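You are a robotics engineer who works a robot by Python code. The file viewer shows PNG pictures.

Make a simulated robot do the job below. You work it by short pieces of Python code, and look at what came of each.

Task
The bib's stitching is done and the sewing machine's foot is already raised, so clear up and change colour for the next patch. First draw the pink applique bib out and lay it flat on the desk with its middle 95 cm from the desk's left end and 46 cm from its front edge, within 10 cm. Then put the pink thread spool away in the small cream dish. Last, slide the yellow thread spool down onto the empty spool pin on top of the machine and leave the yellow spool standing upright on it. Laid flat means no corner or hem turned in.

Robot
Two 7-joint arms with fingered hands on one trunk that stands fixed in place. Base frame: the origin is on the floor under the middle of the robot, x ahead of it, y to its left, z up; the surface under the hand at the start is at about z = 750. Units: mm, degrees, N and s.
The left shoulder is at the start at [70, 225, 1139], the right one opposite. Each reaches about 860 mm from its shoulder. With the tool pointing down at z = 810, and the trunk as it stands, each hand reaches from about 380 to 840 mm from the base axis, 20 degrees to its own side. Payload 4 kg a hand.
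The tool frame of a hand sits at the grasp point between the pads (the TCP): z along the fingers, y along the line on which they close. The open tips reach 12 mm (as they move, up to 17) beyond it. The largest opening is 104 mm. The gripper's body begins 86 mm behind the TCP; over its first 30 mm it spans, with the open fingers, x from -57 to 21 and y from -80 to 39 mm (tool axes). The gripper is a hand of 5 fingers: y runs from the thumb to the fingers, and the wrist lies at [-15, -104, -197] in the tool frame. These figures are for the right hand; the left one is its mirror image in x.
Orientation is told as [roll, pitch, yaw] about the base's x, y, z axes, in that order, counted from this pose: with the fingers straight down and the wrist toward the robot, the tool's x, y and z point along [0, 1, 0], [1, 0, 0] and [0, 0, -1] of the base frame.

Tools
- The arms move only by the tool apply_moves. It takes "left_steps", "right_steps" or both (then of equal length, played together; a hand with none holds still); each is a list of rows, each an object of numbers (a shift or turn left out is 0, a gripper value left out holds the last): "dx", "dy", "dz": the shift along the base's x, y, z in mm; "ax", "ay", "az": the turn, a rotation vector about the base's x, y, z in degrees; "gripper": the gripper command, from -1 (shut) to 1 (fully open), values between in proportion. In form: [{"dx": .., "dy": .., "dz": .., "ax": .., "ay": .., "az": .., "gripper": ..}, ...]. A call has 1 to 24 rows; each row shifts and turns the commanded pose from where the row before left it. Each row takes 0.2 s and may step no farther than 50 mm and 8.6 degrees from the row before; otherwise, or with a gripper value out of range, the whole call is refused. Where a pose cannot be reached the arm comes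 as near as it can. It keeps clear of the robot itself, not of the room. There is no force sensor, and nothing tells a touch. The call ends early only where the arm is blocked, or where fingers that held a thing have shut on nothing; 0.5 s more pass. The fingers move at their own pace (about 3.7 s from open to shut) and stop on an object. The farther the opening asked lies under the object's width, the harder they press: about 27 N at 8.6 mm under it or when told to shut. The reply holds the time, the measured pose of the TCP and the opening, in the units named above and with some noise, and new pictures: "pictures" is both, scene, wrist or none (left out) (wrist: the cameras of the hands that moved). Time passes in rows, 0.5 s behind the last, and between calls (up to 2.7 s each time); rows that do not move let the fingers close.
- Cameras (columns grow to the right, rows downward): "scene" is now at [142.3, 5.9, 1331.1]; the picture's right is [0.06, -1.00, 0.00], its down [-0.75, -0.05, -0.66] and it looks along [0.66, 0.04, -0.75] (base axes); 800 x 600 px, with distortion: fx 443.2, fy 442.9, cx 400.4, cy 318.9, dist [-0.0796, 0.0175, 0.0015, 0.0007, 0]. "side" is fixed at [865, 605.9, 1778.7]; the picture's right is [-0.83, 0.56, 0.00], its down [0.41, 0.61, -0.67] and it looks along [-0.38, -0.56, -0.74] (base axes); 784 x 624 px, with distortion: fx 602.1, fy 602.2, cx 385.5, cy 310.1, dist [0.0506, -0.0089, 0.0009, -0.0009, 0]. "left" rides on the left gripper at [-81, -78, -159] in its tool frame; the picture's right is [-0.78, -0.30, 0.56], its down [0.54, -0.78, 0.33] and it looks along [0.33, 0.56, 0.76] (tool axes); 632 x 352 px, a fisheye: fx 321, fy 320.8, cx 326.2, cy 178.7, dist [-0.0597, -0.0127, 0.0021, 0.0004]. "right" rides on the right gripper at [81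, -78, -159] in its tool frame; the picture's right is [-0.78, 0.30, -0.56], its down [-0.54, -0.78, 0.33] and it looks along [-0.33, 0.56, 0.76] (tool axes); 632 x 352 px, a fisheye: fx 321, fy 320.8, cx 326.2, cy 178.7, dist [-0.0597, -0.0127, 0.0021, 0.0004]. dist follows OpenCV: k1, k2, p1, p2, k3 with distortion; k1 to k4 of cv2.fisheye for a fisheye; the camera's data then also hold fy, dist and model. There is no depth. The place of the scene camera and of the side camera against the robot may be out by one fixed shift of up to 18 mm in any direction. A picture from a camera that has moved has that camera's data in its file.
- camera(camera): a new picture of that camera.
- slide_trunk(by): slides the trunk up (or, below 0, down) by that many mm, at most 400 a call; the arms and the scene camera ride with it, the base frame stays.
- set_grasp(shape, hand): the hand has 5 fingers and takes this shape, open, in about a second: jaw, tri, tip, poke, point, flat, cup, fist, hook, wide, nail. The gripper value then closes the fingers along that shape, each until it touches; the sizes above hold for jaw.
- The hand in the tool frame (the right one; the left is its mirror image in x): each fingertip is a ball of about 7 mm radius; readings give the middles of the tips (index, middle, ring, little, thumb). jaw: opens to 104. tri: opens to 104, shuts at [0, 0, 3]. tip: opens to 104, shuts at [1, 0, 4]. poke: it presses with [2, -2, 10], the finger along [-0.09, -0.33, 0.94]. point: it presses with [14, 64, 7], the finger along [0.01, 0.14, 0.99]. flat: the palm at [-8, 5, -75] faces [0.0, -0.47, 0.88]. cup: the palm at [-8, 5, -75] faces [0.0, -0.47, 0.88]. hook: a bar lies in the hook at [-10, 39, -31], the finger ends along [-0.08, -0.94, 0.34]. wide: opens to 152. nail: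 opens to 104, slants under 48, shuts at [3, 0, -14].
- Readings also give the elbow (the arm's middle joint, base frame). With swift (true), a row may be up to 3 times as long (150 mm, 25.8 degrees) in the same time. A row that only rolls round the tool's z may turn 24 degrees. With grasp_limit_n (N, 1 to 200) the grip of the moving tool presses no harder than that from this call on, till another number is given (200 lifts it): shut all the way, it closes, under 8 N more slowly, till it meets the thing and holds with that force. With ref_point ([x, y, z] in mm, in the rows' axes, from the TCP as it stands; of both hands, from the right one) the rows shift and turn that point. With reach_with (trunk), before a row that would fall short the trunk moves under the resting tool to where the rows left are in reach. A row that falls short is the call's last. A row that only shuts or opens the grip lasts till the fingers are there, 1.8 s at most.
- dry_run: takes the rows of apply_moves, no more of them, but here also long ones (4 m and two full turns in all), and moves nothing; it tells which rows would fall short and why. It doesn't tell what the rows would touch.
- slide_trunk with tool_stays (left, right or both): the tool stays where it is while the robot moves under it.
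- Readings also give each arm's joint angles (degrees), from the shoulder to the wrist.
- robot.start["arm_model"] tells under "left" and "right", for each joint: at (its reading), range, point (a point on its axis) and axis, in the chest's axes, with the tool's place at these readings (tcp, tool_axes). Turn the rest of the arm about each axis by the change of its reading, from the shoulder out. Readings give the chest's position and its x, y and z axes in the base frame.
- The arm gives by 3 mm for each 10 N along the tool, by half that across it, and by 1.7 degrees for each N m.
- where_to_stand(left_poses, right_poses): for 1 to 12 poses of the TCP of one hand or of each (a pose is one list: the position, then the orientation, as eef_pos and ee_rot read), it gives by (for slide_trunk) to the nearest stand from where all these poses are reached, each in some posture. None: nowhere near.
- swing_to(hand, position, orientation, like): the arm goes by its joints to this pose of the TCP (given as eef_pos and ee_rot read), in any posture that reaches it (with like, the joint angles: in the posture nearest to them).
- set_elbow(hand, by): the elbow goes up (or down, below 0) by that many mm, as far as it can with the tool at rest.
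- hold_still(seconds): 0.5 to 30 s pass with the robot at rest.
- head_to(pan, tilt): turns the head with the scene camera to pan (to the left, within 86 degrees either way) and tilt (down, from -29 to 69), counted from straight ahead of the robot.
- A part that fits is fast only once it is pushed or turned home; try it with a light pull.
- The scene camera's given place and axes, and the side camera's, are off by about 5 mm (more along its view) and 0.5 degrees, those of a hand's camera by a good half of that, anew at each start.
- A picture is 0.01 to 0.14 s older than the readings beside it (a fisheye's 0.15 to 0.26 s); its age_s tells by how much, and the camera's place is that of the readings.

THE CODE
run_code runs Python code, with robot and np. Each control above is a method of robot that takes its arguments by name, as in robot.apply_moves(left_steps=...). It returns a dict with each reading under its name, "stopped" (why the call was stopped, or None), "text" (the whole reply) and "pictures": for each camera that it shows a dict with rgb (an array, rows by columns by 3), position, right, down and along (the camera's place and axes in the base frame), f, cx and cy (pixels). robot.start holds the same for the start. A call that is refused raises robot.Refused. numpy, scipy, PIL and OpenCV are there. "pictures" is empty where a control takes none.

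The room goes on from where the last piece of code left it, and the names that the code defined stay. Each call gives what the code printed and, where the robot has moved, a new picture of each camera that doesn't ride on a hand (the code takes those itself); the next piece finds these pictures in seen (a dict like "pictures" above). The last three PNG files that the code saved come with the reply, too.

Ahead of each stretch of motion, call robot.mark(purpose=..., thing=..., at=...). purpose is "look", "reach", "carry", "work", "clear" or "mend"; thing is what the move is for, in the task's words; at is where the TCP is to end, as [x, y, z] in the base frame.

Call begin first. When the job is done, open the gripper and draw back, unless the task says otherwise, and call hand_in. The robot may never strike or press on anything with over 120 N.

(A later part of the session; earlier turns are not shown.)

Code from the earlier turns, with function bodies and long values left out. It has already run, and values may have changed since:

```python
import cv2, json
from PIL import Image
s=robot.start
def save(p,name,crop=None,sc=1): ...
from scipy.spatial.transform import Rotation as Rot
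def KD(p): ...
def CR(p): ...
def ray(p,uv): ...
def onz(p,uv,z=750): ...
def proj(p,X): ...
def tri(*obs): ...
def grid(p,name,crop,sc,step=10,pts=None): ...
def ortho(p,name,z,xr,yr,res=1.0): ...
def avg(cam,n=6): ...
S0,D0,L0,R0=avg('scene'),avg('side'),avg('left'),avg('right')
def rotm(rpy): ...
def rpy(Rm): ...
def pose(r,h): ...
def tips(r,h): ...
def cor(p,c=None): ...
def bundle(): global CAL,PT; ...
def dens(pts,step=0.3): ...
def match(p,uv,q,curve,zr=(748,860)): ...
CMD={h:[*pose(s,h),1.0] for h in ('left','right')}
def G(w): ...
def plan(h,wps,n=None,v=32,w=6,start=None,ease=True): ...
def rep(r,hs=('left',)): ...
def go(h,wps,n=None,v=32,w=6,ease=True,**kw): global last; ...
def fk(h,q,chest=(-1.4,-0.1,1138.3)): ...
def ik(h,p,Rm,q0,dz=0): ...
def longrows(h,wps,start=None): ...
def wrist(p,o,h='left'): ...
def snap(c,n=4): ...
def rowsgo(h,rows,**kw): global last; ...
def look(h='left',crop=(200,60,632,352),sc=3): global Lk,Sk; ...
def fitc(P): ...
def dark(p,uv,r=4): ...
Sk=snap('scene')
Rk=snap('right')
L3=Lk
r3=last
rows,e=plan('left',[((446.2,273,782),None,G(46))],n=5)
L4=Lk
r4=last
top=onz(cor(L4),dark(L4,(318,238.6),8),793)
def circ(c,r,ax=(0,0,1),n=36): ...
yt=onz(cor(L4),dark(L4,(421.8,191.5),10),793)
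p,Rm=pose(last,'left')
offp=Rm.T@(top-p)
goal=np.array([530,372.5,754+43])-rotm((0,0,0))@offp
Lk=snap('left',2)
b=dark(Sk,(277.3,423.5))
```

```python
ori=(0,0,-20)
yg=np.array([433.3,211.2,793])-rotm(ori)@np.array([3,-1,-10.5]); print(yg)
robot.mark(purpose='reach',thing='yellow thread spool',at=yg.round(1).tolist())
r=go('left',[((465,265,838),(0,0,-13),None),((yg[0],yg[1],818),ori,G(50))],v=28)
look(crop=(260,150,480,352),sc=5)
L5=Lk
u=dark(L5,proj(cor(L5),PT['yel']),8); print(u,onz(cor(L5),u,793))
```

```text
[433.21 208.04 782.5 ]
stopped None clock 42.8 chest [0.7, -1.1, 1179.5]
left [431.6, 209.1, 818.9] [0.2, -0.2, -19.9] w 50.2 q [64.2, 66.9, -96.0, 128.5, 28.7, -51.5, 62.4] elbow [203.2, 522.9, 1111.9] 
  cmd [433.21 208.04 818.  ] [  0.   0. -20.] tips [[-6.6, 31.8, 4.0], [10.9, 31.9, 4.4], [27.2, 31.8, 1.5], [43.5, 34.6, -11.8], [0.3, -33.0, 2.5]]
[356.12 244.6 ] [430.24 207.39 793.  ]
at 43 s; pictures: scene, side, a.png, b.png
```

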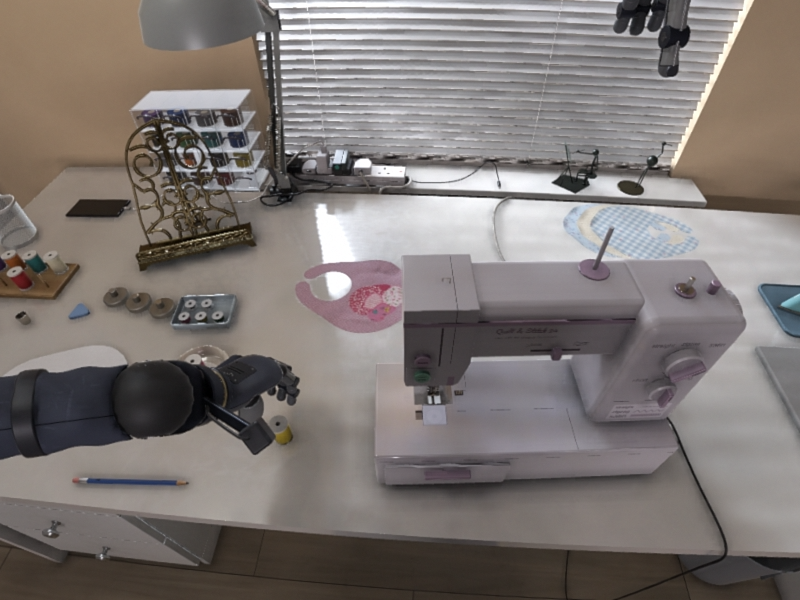

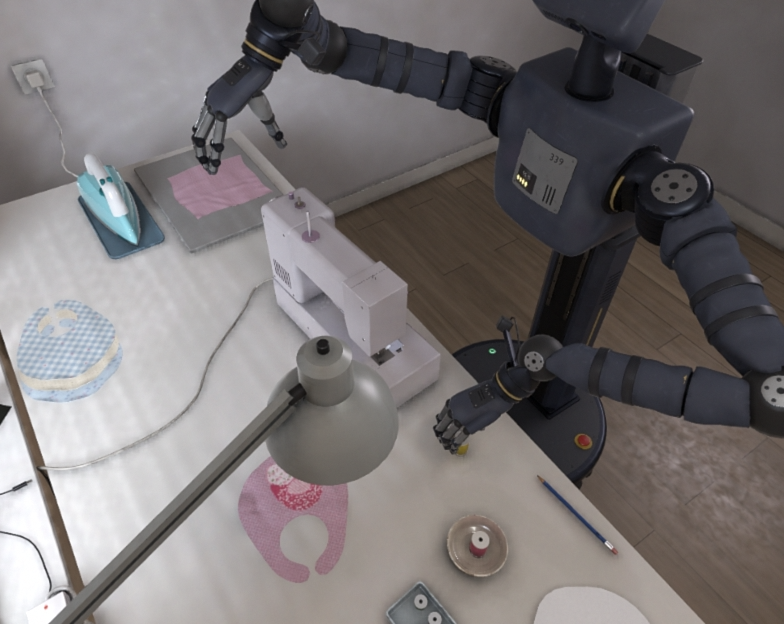

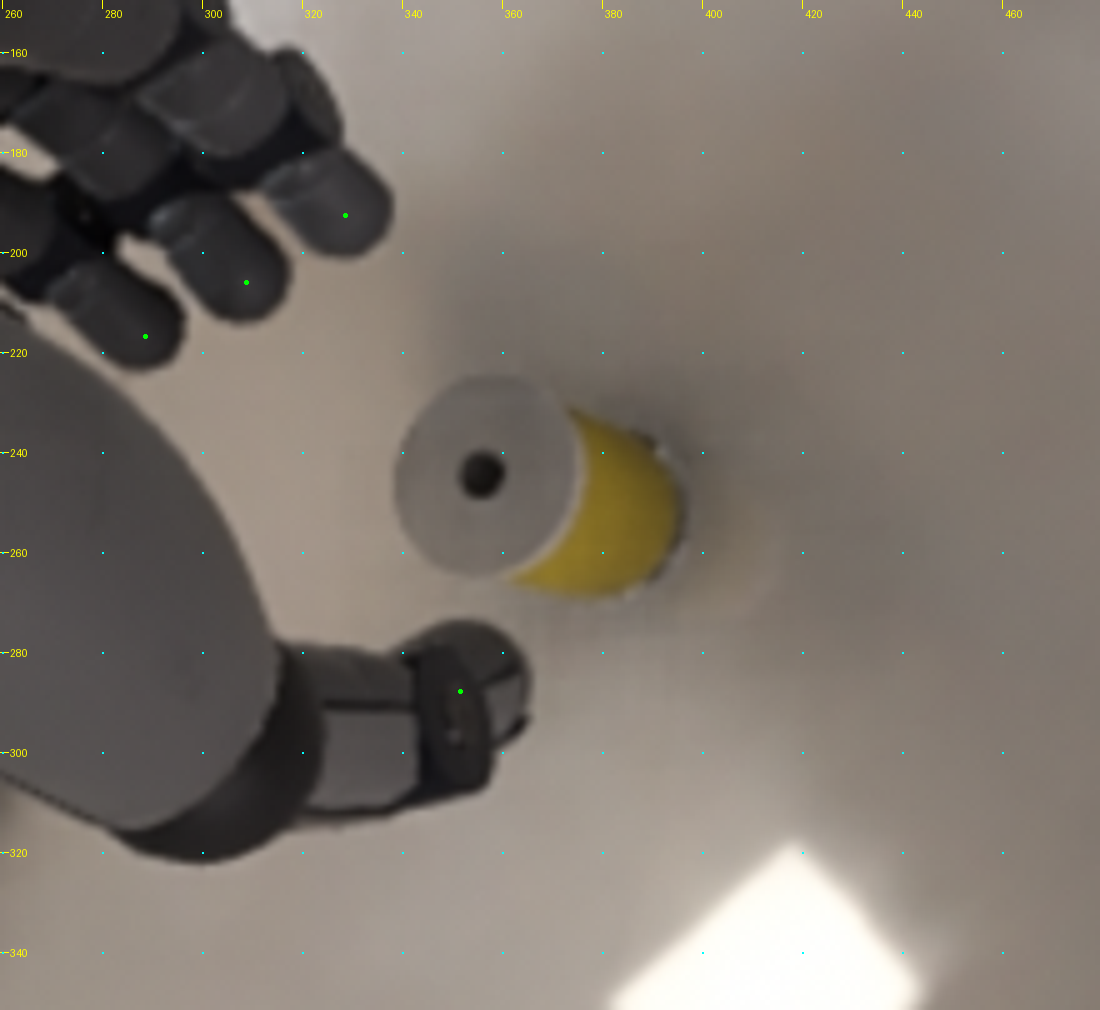

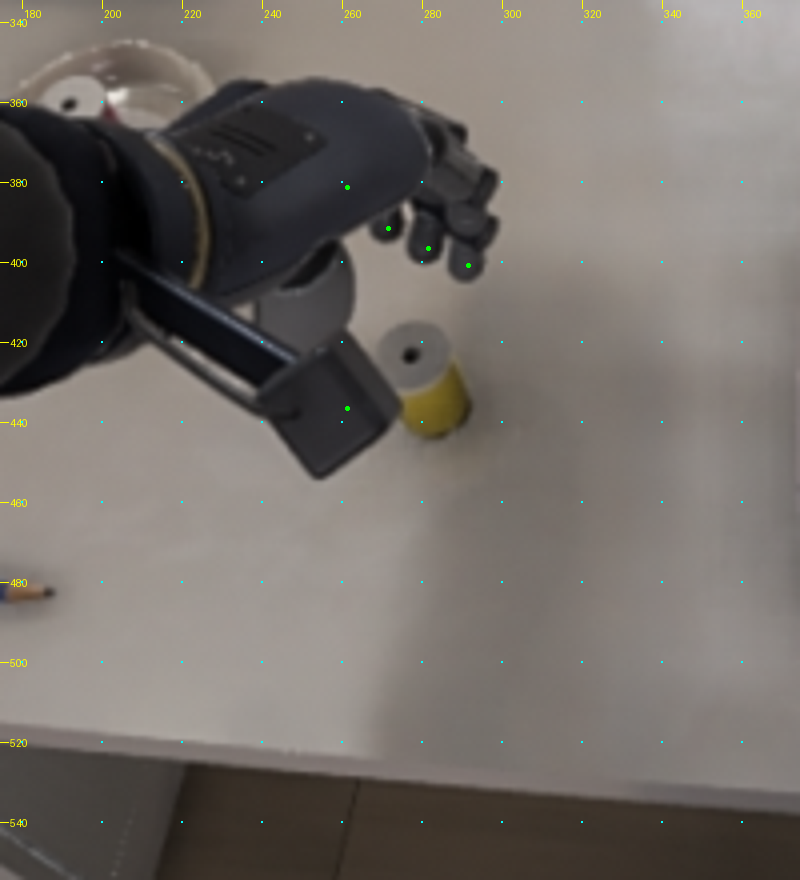

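```python
def toolcam(h,pairs):
    Rs=[];ps=[]
    for pic,(p,Rm) in pairs:
        Rs.append(Rm.T@CR(pic)); ps.append(Rm.T@(pic['position']-p))
    q=dict(pairs[0][0]); U,_,Vt=np.linalg.svd(np.mean(Rs,0)); q['right'],q['down'],q['along']=(U@Vt).T
    print(np.array(ps)); q['position']=np.array([-81. if h=='left' else 81.,-78,-159]); return q
TL=toolcam('left',[(L0,pose(s,'left')),(L3,pose(r3,'left')),(L4,pose(r4,'left')),(L5,pose(last,'left'))])
def intool(uv,z): return onz(cor(TL),uv,z)
print('pink pre',intool(dark(L3,(353,245),8),29),'pink held',intool((317.96,238.76),-11),'yel',intool(u,25))
# right hand's parking place
W_R=[((640,-330,1200),(0,-32,18),None),((665,-365,1150),(0,-50,30),None)]
W_L=[((yg[0],yg[1],782),ori,None),((436,205,880),ori,None),((460,150,1090),(0,0,-25),None),((490,0,1165),(0,0,-30),None),((511,-176,1165),(0,0,-35),None),((511,-176,1075),(0,0,-35),None)]
lr=longrows('left',W_L); rr=longrows('right',W_R); rr=[{'dx':0}]+rr+[{'dx':0}]*(len(lr)-3)
print(robot.dry_run(left_steps=lr,right_steps=rr)['text'])
TR=toolcam('right',[(R0,pose(s,'right'))])
def placed(T,p,Rm):
    q=dict(T); q['position']=np.array(p)+Rm@T['position']; q['right'],q['down'],q['along']=(Rm@CR(T)).T; return q
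q=placed(TR,W_R[-1][0],rotm(W_R[-1][1])); print(q['position'],proj(q,[PT['pinb'],PT['pint'],PT['pint']+[0,0,60]]),wrist(W_R[-1][0],W_R[-1][1],'right'))
qq=np.array(last['right_joint angles'])
for w in W_R:
    qq,e,pts=ik('right',np.array(w[0]),rotm(w[1]),qq,40); print(qq,e,pts[3])
```

```text
[[ -81.14  -79.74 -159.26]
 [ -81.04  -80.1  -159.78]
 [ -81.26  -78.58 -160.38]
 [ -80.95  -78.31 -160.36]]
pink pre [ 0.16  0.65 29.  ] pink held [  2.37  -1.48 -11.  ] yel [-3.35 -1.53 25.  ]
right hand would fall short: row 3, 4, 5, 6 (row 3: joint 7 at its end (1 is at the shoulder); short by 41.0 mm and 15.0 degrees; another posture of the arm reaches the last pose; with reach_with the robot looks for a place from which the rows are in reach)
left fingertips at the last pose, as now bent (base frame): [[534.0, -199.0, 1072.0], [543.0, -186.0, 1072.0], [553.0, -172.0, 1075.0], [563.0, -161.0, 1088.0], [484.0, -157.0, 1073.0]]
right fingertips at the last pose, as now bent (base frame): [[697.0, -341.0, 1194.0], [707.0, -355.0, 1194.0], [712.0, -371.0, 1197.0], [706.0, -392.0, 1208.0], [634.0, -384.0, 1105.0]]
[[  81.1   -76.62 -160.43]]
[ 475.6  -380.82 1192.45] [[-27.8  179.36]
 [-15.24 106.63]
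 [ 19.35  17.01]] [ 483.91 -486.87 1196.96]
[  85.38   67.99  -60.06   97.68 -102.89   48.01 -165.85] 0.004534169387963702 [ 208.41 -524.63 1177.13]
[ 125.26   70.15 -133.15   87.21 -151.54  -19.01 -108.45] 0.017024206918526935 [ 178.93 -530.59 1239.89]
at 43 s; pictures: scene, side
```

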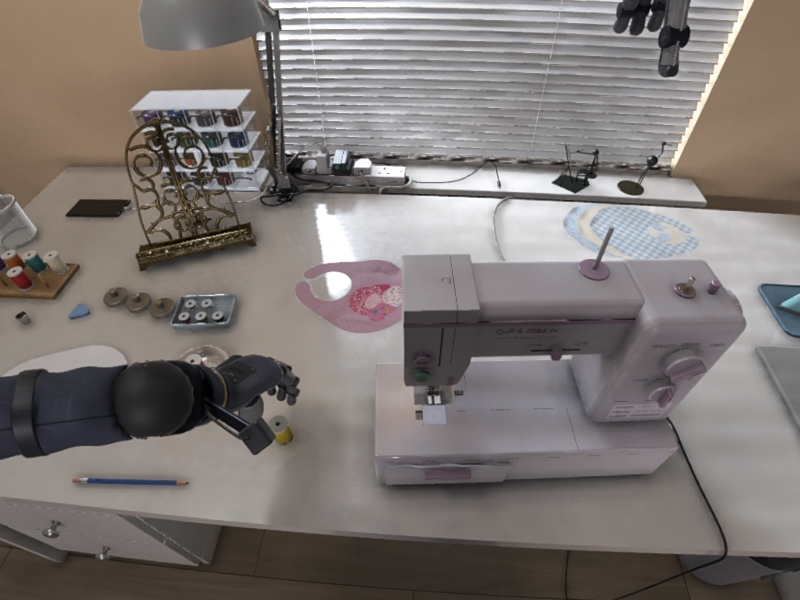

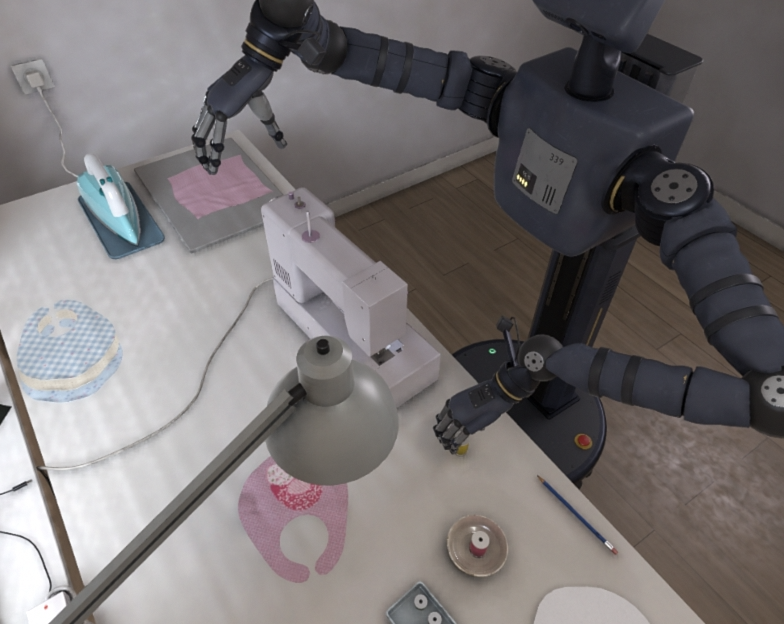

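```python
L5=snap('left'); Sk=snap('scene')
u=dark(L5,proj(cor(L5),PT['yel']),8); print(L5['age_s'],L5['position'],u,onz(cor(L5),u,793),intool(u,25))
b=dark(Sk,(277.3,423.5)); print(b,onz(cor(Sk),b,793))
print(robot.camera(camera='left')['text'])
```

```text
0.184 [329.7 159.3 978.7] [356.11 244.6 ] [430.24 207.39 793.  ] [-3.35 -1.53 25.  ]
[277.29 423.46] [433.53 211.74 793.  ]
taken
at 43 s; pictures: none, as the robot has not moved
```

```python
tp=tips(last,'left'); yt=np.array([433.5,211.7,793])
def ball(p,c,r=7): return circ(c,r,np.array(c)-p['position'],16)
grid(cor(Sk),'a.png',(245,370,315,450),12,pts=np.vstack([ball(Sk,t) for t in tp[:3]]+[circ(yt,14.2),circ(yt-[0,0,43],14.2)]))
Dk=snap('side')
grid(cor(Dk),'b.png',(420,400,490,470),12,pts=np.vstack([ball(Dk,t) for t in tp[:4]]+[circ(yt,14.2),circ(yt-[0,0,43],14.2)]))
grid(cor(L5),'c.png',(270,170,410,310),7,pts=np.vstack([ball(L5,t) for t in tp[[0,1,2,4]]]+[circ(yt,14.2),circ(yt-[0,0,43],14.2)]))
for L_,r_ in ((L0,s),(L3,r3),(L4,r4),(L5,last)):
    print(Rot.from_matrix(CR(TL).T@pose(r_,'left')[1].T@CR(L_)).as_rotvec(degrees=True))
print(fk('left',last['left_joint angles'],last['chest position'])[0], fk('left',r3['left_joint angles'],r3['chest position'])[0],r3['left_eef_pos'])
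```

```text
[-0.01 -0.01  0.07]
[ 0.05  0.08 -0.07]
[-0.05 -0.03 -0.06]
[ 0.01 -0.04  0.06]
[432.39 207.52 821.36] [446.22 273.46 822.61] [446.5, 274.8, 822.3]
at 43 s; pictures: a.png, b.png, c.png
```

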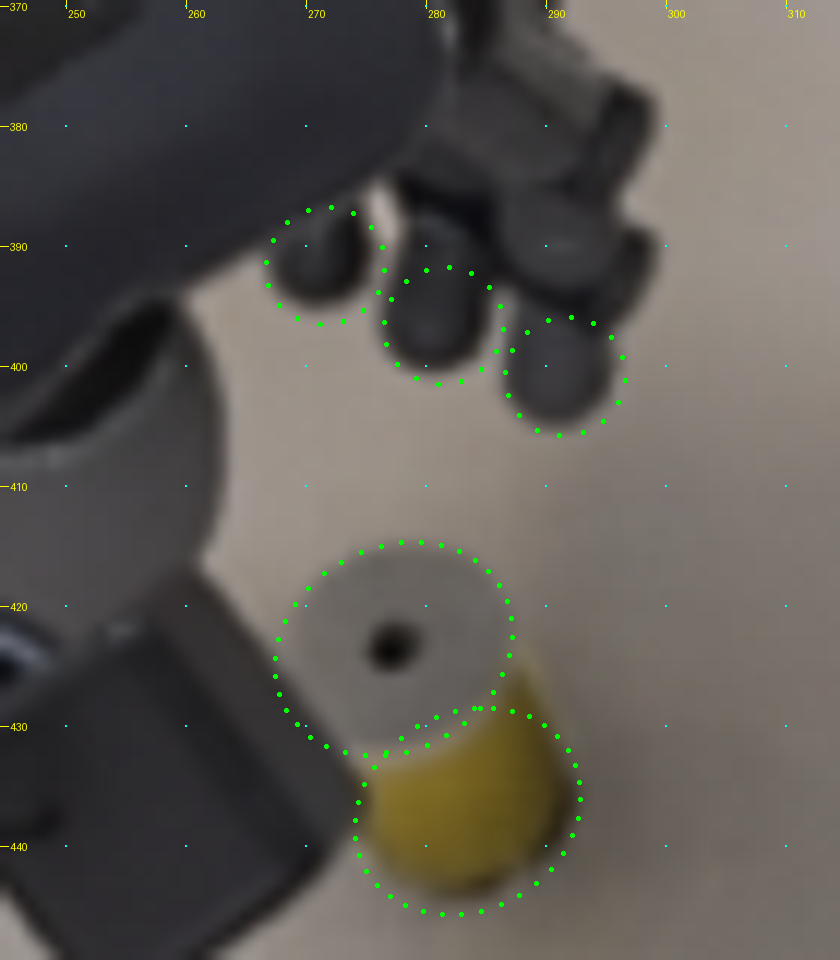

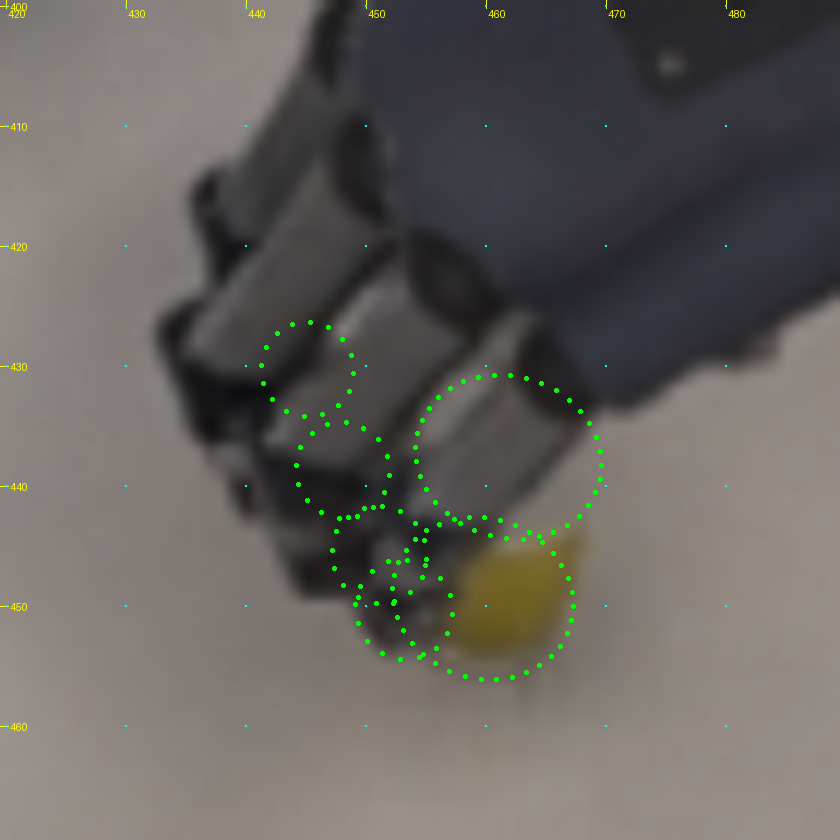

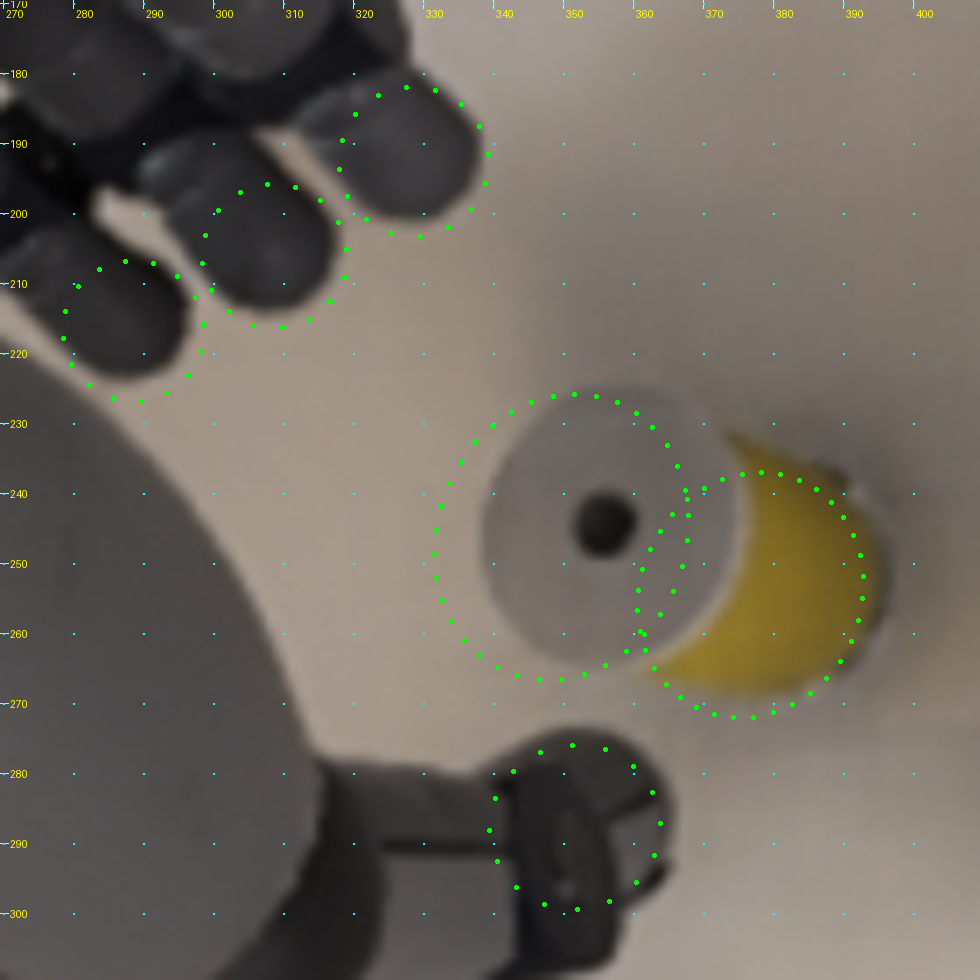

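```python
rows,e=plan('left',[((yg[0],yg[1],781.5),None,G(44))],n=5)
r=rowsgo('left',rows+[dict(gripper=-1),dict(gripper=-1)],grasp_limit_n=10)
L6=snap('left'); r6=last
u6=dark(L6,(318,238.6),8); top=onz(cor(L6),u6,793); print(u6,top,intool(u6,-11))
grid(cor(L6),'c.png',(280,180,400,300),8,pts=np.r_[circ(top,14.2),circ(top-[0,0,43],14.2)])
# search a parking pose for the right hand, clear of the pin, camera facing it
best=[]
q0=np.array(last['right_joint angles'])
for ro in (0,15,30,45):
  for pt in (0,-15,-30,-45):
    for yw in (0,20,40,60):
      Rm=rotm((ro,pt,yw))
      for az in (230,250,270):
        for el,ds in ((20,260),(30,260),(30,340),(40,300)):
          C=PT['pint']+ds*np.array([np.cos(np.radians(el))*np.cos(np.radians(az)),np.cos(np.radians(el))*np.sin(np.radians(az)),np.sin(np.radians(el))])
          p=C-Rm@TR['position']; uv=proj(placed(TR,p,Rm),[PT['pinb'],PT['pint']+[0,0,50]])
          if uv[:,0].min()<40 or uv[:,0].max()>260 or uv[:,1].min()<30 or uv[:,1].max()>320: continue
          hp=p+np.array([(0,-68,10),(10,74,10),(-58,70,0),(0,0,0)])@Rm.T
          if hp[:,2].min()<1110 or np.linalg.norm((hp-PT['pint'])[:,:2],axis=1).min()<150: continue
          qq,e,_=ik('right',p,Rm,q0,40)
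          if e<.5: best.append((np.abs(qq-q0).max().round(),(ro,pt,yw),az,el,ds,p.round(),uv.round().tolist(),qq.round()))
best.sort(key=lambda b:b[0])
for b in best[:25]: print(b)
```

```text
stopped None clock 46.1 chest [0.6, -1.1, 1179.5]
left [432.1, 206.3, 782.2] [0.2, -0.2, -19.9] w 21.4 q [59.0, 64.3, -96.5, 124.2, 22.4, -48.8, 65.2] elbow [207.8, 514.7, 1095.2] 
  cmd [433.21 208.04 781.5 ] [  0.   0. -20.] tips [[-5.0, 16.0, 3.3], [11.3, 18.4, 3.8], [26.6, 11.7, -0.4], [42.8, 13.7, -12.1], [0.0, -17.3, 2.7]]
[312.93 236.84] [435.1  211.94 793.  ] [  5.17   1.3  -11.  ]
(np.float64(51.0), (30, -15, 0), 250, 40, 300, array([ 555., -379., 1140.]), [[98.0, 250.0], [59.0, 170.0]], array([  88.,   84.,  -71.,  100.,  -73.,   49., -161.]))
(np.float64(59.0), (30, -15, 0), 230, 40, 300, array([ 486., -340., 1140.]), [[160.0, 219.0], [138.0, 133.0]], array([  99.,   94.,  -80.,  117.,  -78.,   47., -150.]))
(np.float64(59.0), (45, -15, 0), 250, 40, 300, array([ 553., -334., 1148.]), [[169.0, 296.0], [118.0, 223.0]], array([  82.,   84.,  -70.,  100.,  -58.,   41., -165.]))
(np.float64(60.0), (15, -30, 0), 230, 40, 300, array([ 519., -386., 1180.]), [[67.0, 234.0], [61.0, 141.0]], array([ 100.,   94.,  -78.,  117.,  -97.,   43., -149.]))
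(np.float64(67.0), (30, -30, 0), 230, 40, 300, array([ 521., -340., 1177.]), [[133.0, 283.0], [116.0, 195.0]], array([  98.,   93.,  -81.,  117.,  -82.,   33., -154.]))
(np.float64(69.0), (30, -30, 0), 230, 30, 340, array([ 480., -389., 1154.]), [[121.0, 228.0], [112.0, 138.0]], array([ 112.,  104.,  -95.,  117.,  -69.,   36., -172.]))
(np.float64(73.0), (45, -30, 0), 230, 30, 340, array([ 475., -343., 1161.]), [[191.0, 272.0], [170.0, 187.0]], array([ 151.,  107., -130.,  117.,  -63.,   40., -172.]))
(np.float64(81.0), (0, -45, 20), 230, 30, 260, array([ 553., -364., 1172.]), [[43.0, 207.0], [78.0, 93.0]], array([  94.,   93.,  -83.,  116.,  -97.,   19., -168.]))
(np.float64(86.0), (15, -15, 0), 230, 40, 300, array([ 485., -386., 1144.]), [[98.0, 169.0], [91.0, 80.0]], array([  36.,   47.,   21.,  117., -116.,  105., -161.]))
(np.float64(103.0), (15, -30, 0), 230, 30, 340, array([ 478., -435., 1157.]), [[61.0, 175.0], [65.0, 83.0]], array([  21.,   48.,   37.,  117., -110.,   88., -172.]))
(np.float64(157.0), (0, -45, 60), 270, 30, 260, array([ 666., -293., 1172.]), [[43.0, 207.0], [78.0, 93.0]], array([ 117.,   53., -128.,   62., -164.,  -57.,  -92.]))
(np.float64(173.0), (0, -45, 60), 270, 30, 340, array([ 666., -363., 1212.]), [[46.0, 195.0], [72.0, 107.0]], array([ 117.,   50., -129.,   43., -164.,  -73.,  -87.]))
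at 46 s; pictures: scene, side, c.png
```

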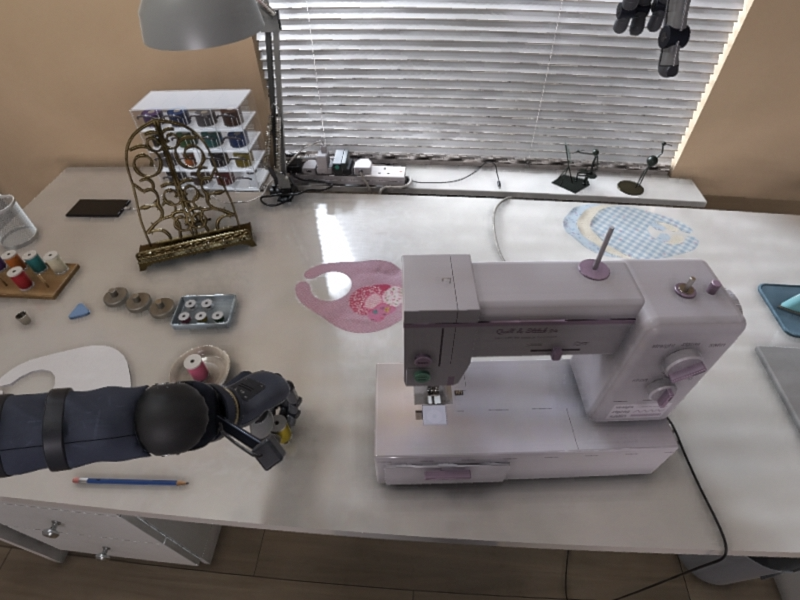

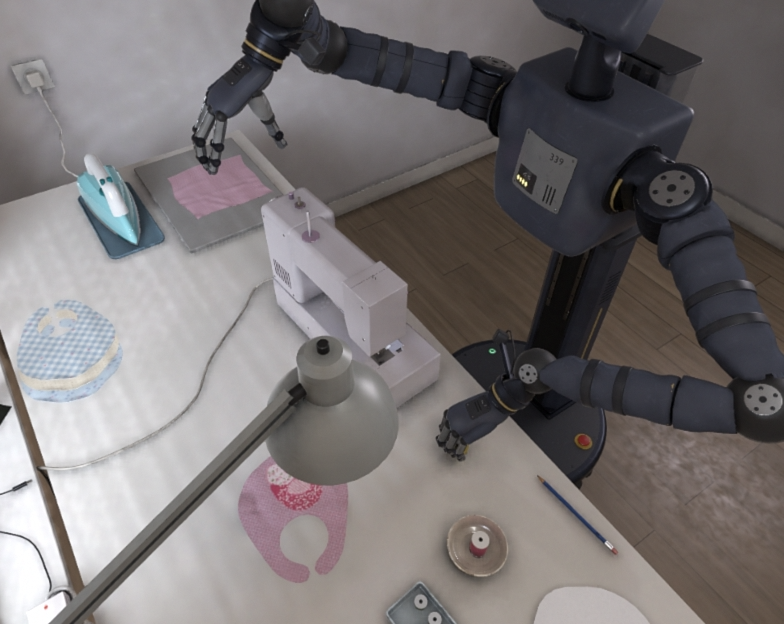

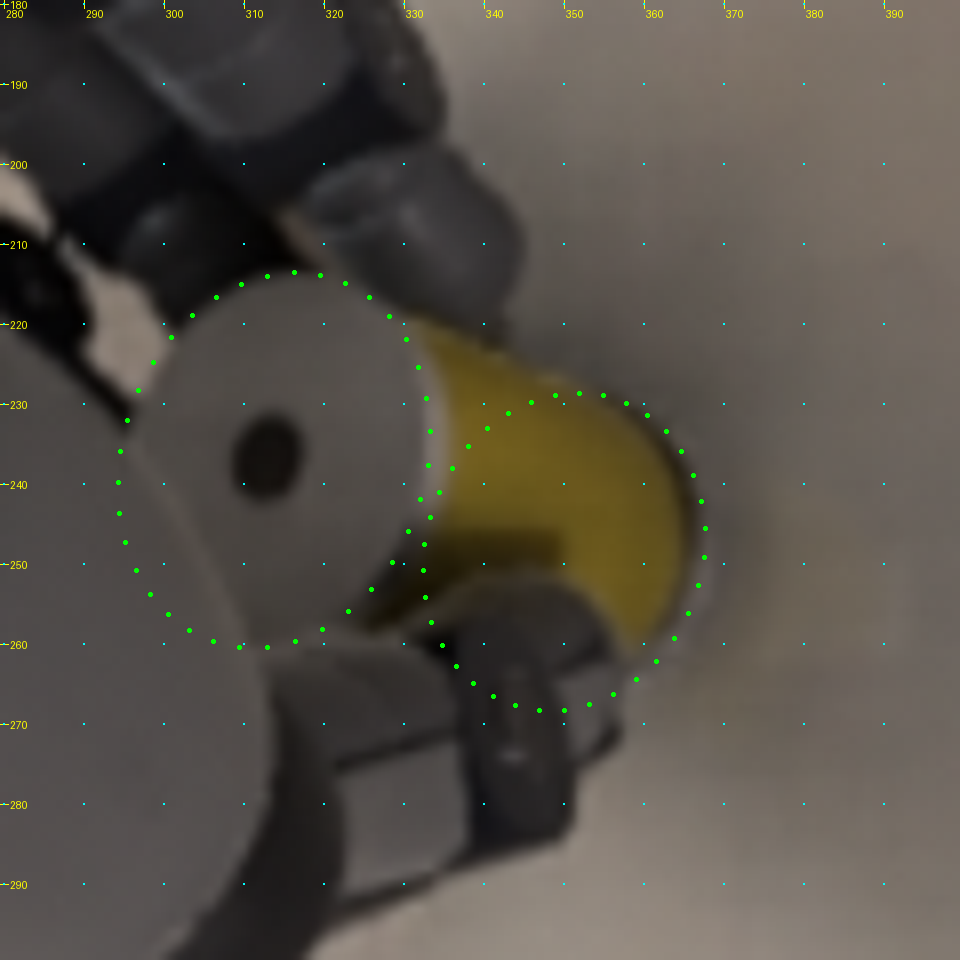

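```python
o2=(0,0,-35)
pg=PT['pint']-rotm(o2)@np.array([4.2,.9,32]); print(pg)
lr,le=plan('left',[((435,206,880),ori,None),((452,170,1085),(0,0,-24),None),((483,10,1160),(0,0,-30),None),((pg[0],pg[1],1150),o2,None)],n=24)
rr,re_=plan('right',[((565,-320,1215),(18,-12,0),None),((540,-385,1150),(30,-20,0),None)],n=13)
rr+= [dict(dx=0)]*(24-len(rr))
t=robot.dry_run(left_steps=lr,right_steps=rr)['text']; print(t)
if t.startswith('every row'):
    robot.mark(purpose='carry',thing='yellow thread spool',at=[float(pg[0]),float(pg[1]),1076])
    last=robot.apply_moves(left_steps=lr,right_steps=rr); CMD['left']=le; CMD['right']=re_; rep(last,('left','right'))
    last=robot.hold_still(seconds=0.5); rep(last,('left','right'))
def views(pts=None):
    global Lk,Sk,Rk,Dk
    Lk,Sk,Rk,Dk=snap('left',6),snap('scene',6),snap('right',6),snap('side',6)
    show(pts)
def show(pts=None):
    c=PT['pint']+[0,0,8]
    for p,nm,hw,hh,sc in ((Sk,'a.png',50,62,8),(Rk,'b.png',62,62,8),(Lk,'c.png',72,55,8)):
        u=proj(cor(p),c).astype(int); grid(cor(p),nm,(u[0]-hw,u[1]-hh,u[0]+hw,u[1]+hh),sc,pts=pts)
p,Rm=pose(last,'left')
views(np.r_[[PT['pint'],PT['pinb']],circ(p+Rm@[5.2,1.3,-11],14.2,n=18),circ(p+Rm@[4.2,.9,32],14.2,n=18)])
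```

```text
[ 508.98 -175.77 1131.15]
every row is in reach
left fingertips at the last pose, as now bent (base frame): [[518.0, -190.0, 1148.0], [531.0, -178.0, 1147.0], [534.0, -161.0, 1152.0], [545.0, -149.0, 1164.0], [494.0, -166.0, 1148.0]]
right fingertips at the last pose, as now bent (base frame): [[595.0, -379.0, 1172.0], [599.0, -393.0, 1163.0], [601.0, -410.0, 1159.0], [596.0, -432.0, 1166.0], [486.0, -385.0, 1130.0]]
stopped None clock 51.4 chest [0.9, -0.3, 1178.3]
left [510.8, -176.8, 1151.0] [0.0, 0.0, -35.0] w 19.4 q [107.3, -1.7, -80.4, 79.3, 77.7, -77.0, 49.4] elbow [381.3, 193.9, 1282.1] 
  cmd [ 508.98 -175.77 1150.  ] [  0.   0. -35.] tips [[-6.4, 15.2, 4.2], [10.6, 18.0, 3.9], [26.6, 11.7, -0.4], [42.8, 13.7, -12.1], [0.0, -17.3, 2.7]]
right [541.7, -386.2, 1152.1] [29.9, -20.1, -0.1] w 103.7 q [69.4, 89.3, -53.1, 103.7, -71.4, 43.6, -164.5] elbow [93.7, -556.9, 1182.4] 
  cmd [ 540. -385. 1150.] [ 30. -20.   0.] tips [[6.0, 57.9, 3.6], [-11.1, 59.0, 3.7], [-27.8, 59.1, -1.0], [-43.2, 57.2, -18.7], [-0.5, -59.2, 1.8]]
stopped None clock 51.9 chest [0.8, -0.4, 1178.3]
left [510.6, -176.8, 1151.1] [0.0, -0.1, -35.0] w 19.4 q [107.3, -1.7, -80.4, 79.4, 77.7, -77.0, 49.5] elbow [382.4, 195.2, 1281.6] 
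  cmd [ 508.98 -175.77 1150.  ] [  0.   0. -35.] tips [[-6.4, 15.2, 4.2], [10.6, 18.0, 3.9], [26.6, 11.7, -0.4], [42.8, 13.7, -12.1], [0.0, -17.3, 2.7]]
right [541.6, -386.3, 1152.1] [30.0, -20.1, -0.1] w 103.7 q [69.4, 89.3, -53.1, 103.7, -71.4, 43.6, -164.5] elbow [93.7, -556.9, 1182.4] 
  cmd [ 540. -385. 1150.] [ 30. -20.   0.] tips [[6.0, 57.9, 3.6], [-11.1, 59.0, 3.7], [-27.8, 59.1, -1.0], [-43.2, 57.2, -18.7], [-0.5, -59.2, 1.8]]
at 52 s; pictures: scene, side, a.png, b.png, c.png
```

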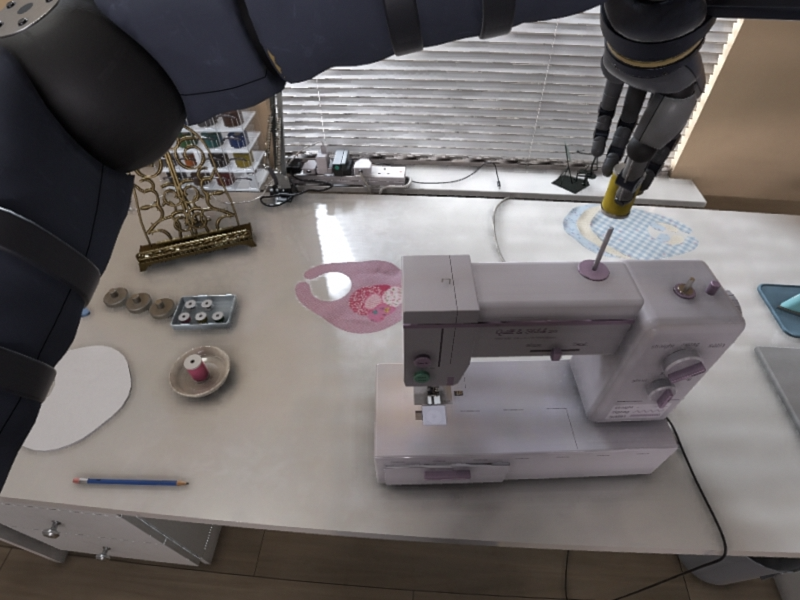

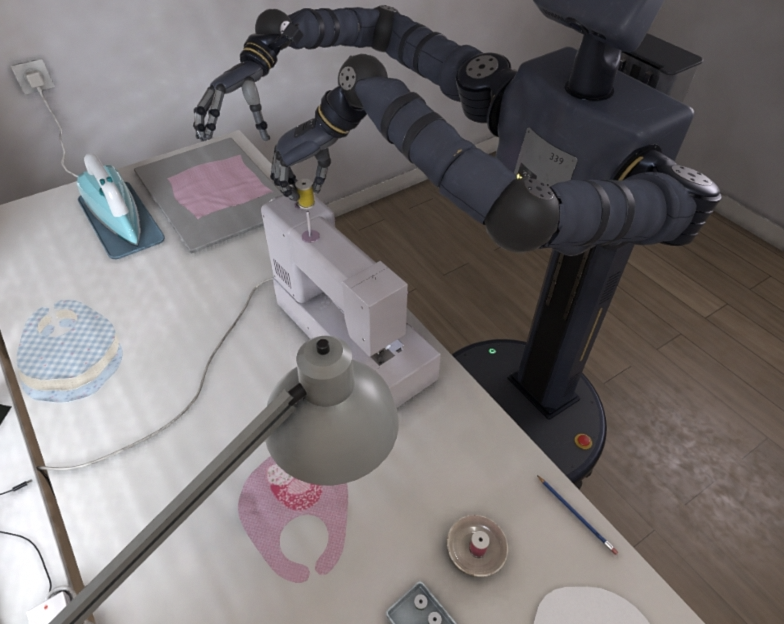

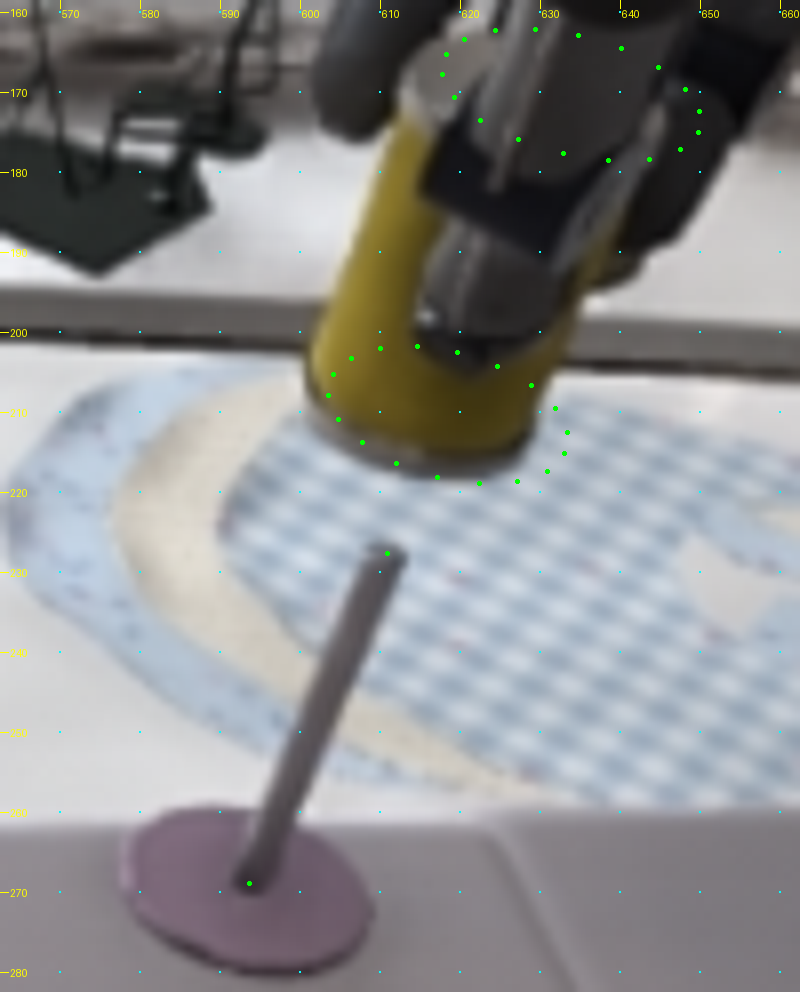

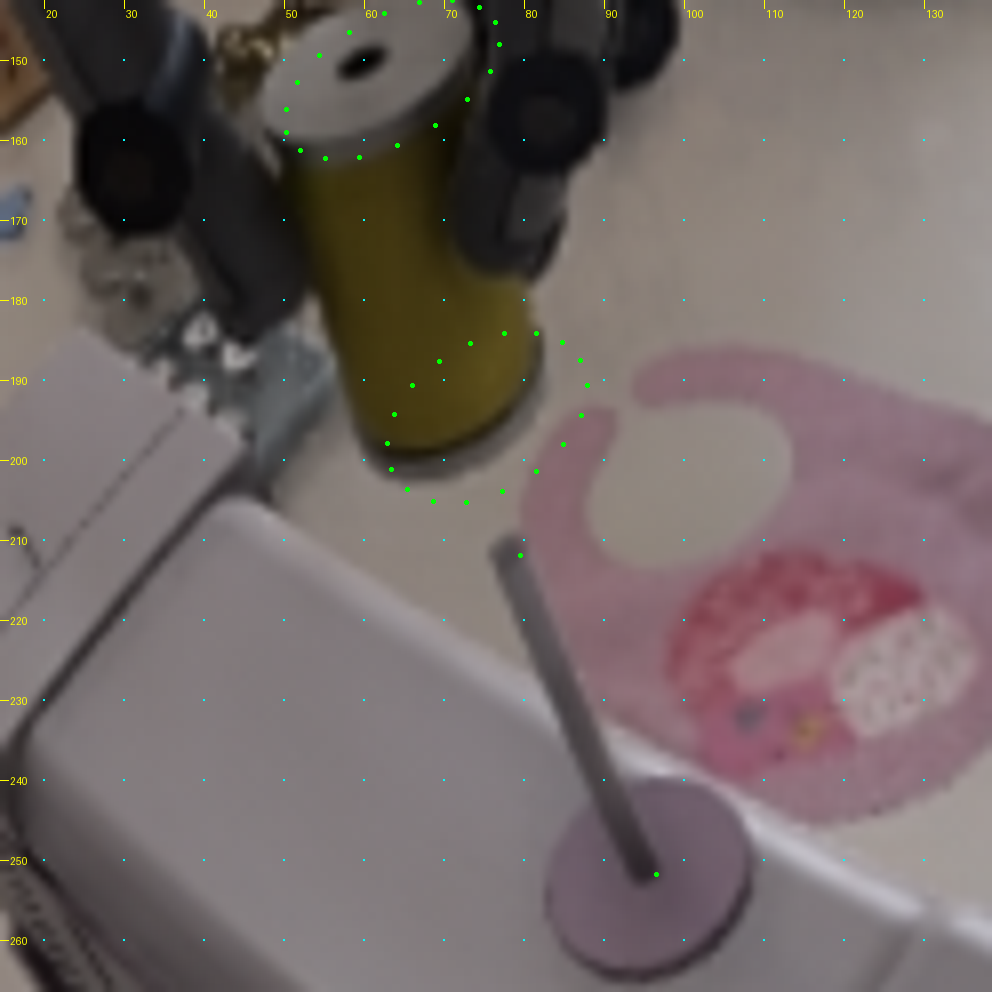

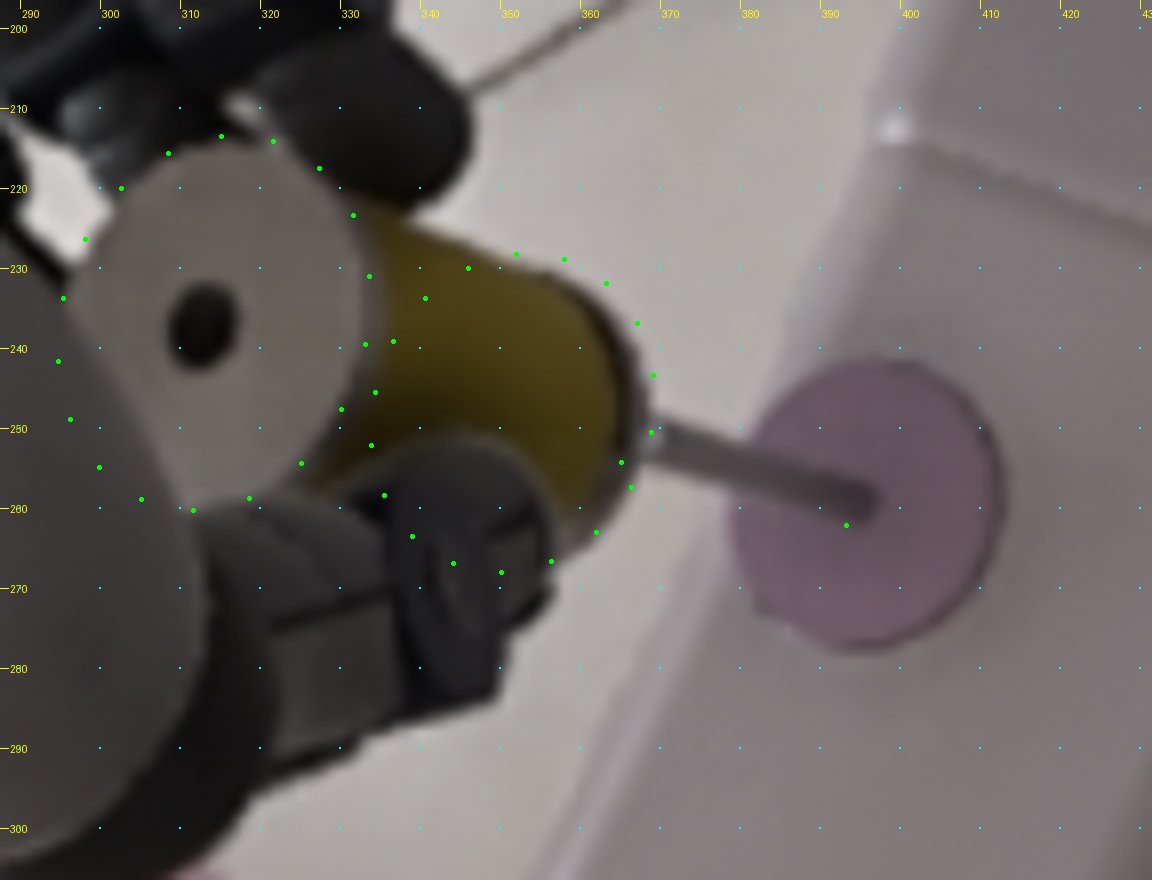

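```python
from scipy.ndimage import gaussian_filter1d, map_coordinates
PIN=np.array([512.15,-172.9,0])
def rect(p,zr=(1035,1185),hw=24,res=0.15):
    q=cor(p); d=PIN-q['position']; d[2]=0; d/=np.linalg.norm(d); e=np.array([d[1],-d[0],0])
    ss=np.arange(-hw,hw,res); zs=np.arange(zr[1],zr[0],-res); Z,Sg=np.meshgrid(zs,ss,indexing='ij')
    X=PIN+Sg.ravel()[:,None]*e+Z.ravel()[:,None]*np.array([0,0,1]); u=proj(q,X)
    im=np.stack([map_coordinates(np.asarray(p['rgb'],float)[:,:,k],[u[:,1],u[:,0]],order=3).reshape(Z.shape) for k in range(3)],2)
    return dict(im=im,ss=ss,zs=zs,e=e)
def rshow(name='a.png'):
    global RE
    RE={p['n']:rect(p) for p in (Sk,Rk,Dk,Lk)}; out=[]
    for k,r_ in RE.items():
        im=np.ascontiguousarray((255*(np.clip(r_['im'],0,255)/255)**.7).astype(np.uint8))
        for z in range(1040,1185,10):
            y=int(np.argmin(abs(r_['zs']-z))); cv2.putText(im,str(z),(0,y+4),0,.4,(255,0,0))
            for s_ in (-14.2,0,14.2): cv2.circle(im,(int(np.argmin(abs(r_['ss']-s_))),y),1,(0,255,0),-1)
        cv2.putText(im,k,(140,14),0,.5,(0,255,255)); out.append(im)
    Image.fromarray(np.hstack(out)).save(name)
def edge(k,z0,z1,s0,w=2.5):
    r_=RE[k]; m=(r_['zs']>=z0)&(r_['zs']<=z1); pr=((np.clip(r_['im'][m],0,255)/255)**1.0).mean(0)
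    g=np.linalg.norm(gaussian_filter1d(pr,2,axis=0,order=1),axis=1); mm=abs(r_['ss']-s0)<=w
    i=np.where(mm)[0][np.argmax(g[mm])]; a=np.clip(g-0.6*g[i],0,None)*(abs(r_['ss']-r_['ss'][i])<2)
    return (a*r_['ss']).sum()/a.sum()
def pair(k,z,r,c=0,w=2.5):
    a,b=edge(k,z-2,z+2,c-r,w),edge(k,z-2,z+2,c+r,w); return f'{z}: [{a:.2f},{b:.2f}] c={(a+b)/2:.2f} r={(b-a)/2:.2f}'
rshow()
for k in RE:
    print(k,RE[k]['e']); print('  pin',[pair(k,z,2.5,w=2.2) for z in (1050,1065,1075,1090)]); print('  sp ',[pair(k,z,13.2,w=3.5) for z in (1120,1125,1130,1135,1140,1145,1150,1155,1160)])
```

```text
scene [-0.45 -0.89  0.  ]
  pin ['1050: [-1.46,2.62] c=0.58 r=2.04', '1065: [-2.46,2.44] c=-0.01 r=2.45', '1075: [-2.46,2.32] c=-0.07 r=2.39', '1090: [-2.43,2.38] c=-0.03 r=2.41']
  sp  ['1120: [-17.30,10.17] c=-3.57 r=13.74', '1125: [-16.96,9.51] c=-3.72 r=13.23', '1130: [-17.01,9.65] c=-3.68 r=13.33', '1135: [-17.14,9.56] c=-3.79 r=13.35', '1140: [-17.16,9.42] c=-3.87 r=13.29', '1145: [-17.25,13.59] c=-1.83 r=15.42', '1150: [-12.82,15.92] c=1.55 r=14.37', '1155: [-12.25,16.74] c=2.25 r=14.49', '1160: [-10.70,17.11] c=3.21 r=13.91']
right [ 0.91 -0.42  0.  ]
  pin ['1050: [-3.73,0.85] c=-1.44 r=2.29', '1065: [-3.83,1.05] c=-1.39 r=2.44', '1075: [-3.76,0.84] c=-1.46 r=2.30', '1090: [-4.01,0.70] c=-1.65 r=2.35']
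  sp  ['1120: [-14.63,10.99] c=-1.82 r=12.81', '1125: [-15.17,12.17] c=-1.50 r=13.67', '1130: [-14.66,11.85] c=-1.41 r=13.26', '1135: [-14.38,17.45] c=1.53 r=15.91', '1140: [-14.36,12.12] c=-1.12 r=13.24', '1145: [-10.74,16.11] c=2.68 r=13.42', '1150: [-12.36,12.67] c=0.15 r=12.51', '1155: [-10.63,13.46] c=1.42 r=12.04', '1160: [-14.45,14.15] c=-0.15 r=14.30']
side [-0.91  0.42  0.  ]
  pin ['1050: [-2.81,0.05] c=-1.38 r=1.43', '1065: [-2.94,0.91] c=-1.02 r=1.93', '1075: [-2.64,1.31] c=-0.66 r=1.98', '1090: [-2.80,1.09] c=-0.86 r=1.94']
  sp  ['1120: [-13.78,14.37] c=0.30 r=14.07', '1125: [-13.69,13.35] c=-0.17 r=13.52', '1130: [-10.59,13.55] c=1.48 r=12.07', '1135: [-10.00,13.13] c=1.57 r=11.56', '1140: [-10.79,12.69] c=0.95 r=11.74', '1145: [-12.14,11.99] c=-0.08 r=12.06', '1150: [-12.23,10.87] c=-0.68 r=11.55', '1155: [-14.61,12.30] c=-1.15 r=13.45', '1160: [-15.49,14.98] c=-0.25 r=15.23']
left [ 0.22 -0.98  0.  ]
  pin ['1050: [0.63,5.31] c=2.97 r=2.34', '1065: [0.77,0.83] c=0.80 r=0.03', '1075: [0.45,0.44] c=0.44 r=-0.01', '1090: [0.37,0.39] c=0.38 r=0.01']
  sp  ['1120: [-16.44,14.01] c=-1.22 r=15.22', '1125: [-13.70,13.69] c=-0.01 r=13.70', '1130: [-16.75,13.41] c=-1.67 r=15.08', '1135: [-10.88,13.53] c=1.33 r=12.20', '1140: [-10.11,13.37] c=1.63 r=11.74', '1145: [-9.56,14.27] c=2.35 r=11.91', '1150: [-11.10,13.66] c=1.28 r=12.38', '1155: [-11.39,13.31] c=0.96 r=12.35', '1160: [-12.93,14.23] c=0.65 r=13.58']
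at 52 s; pictures: a.png
```

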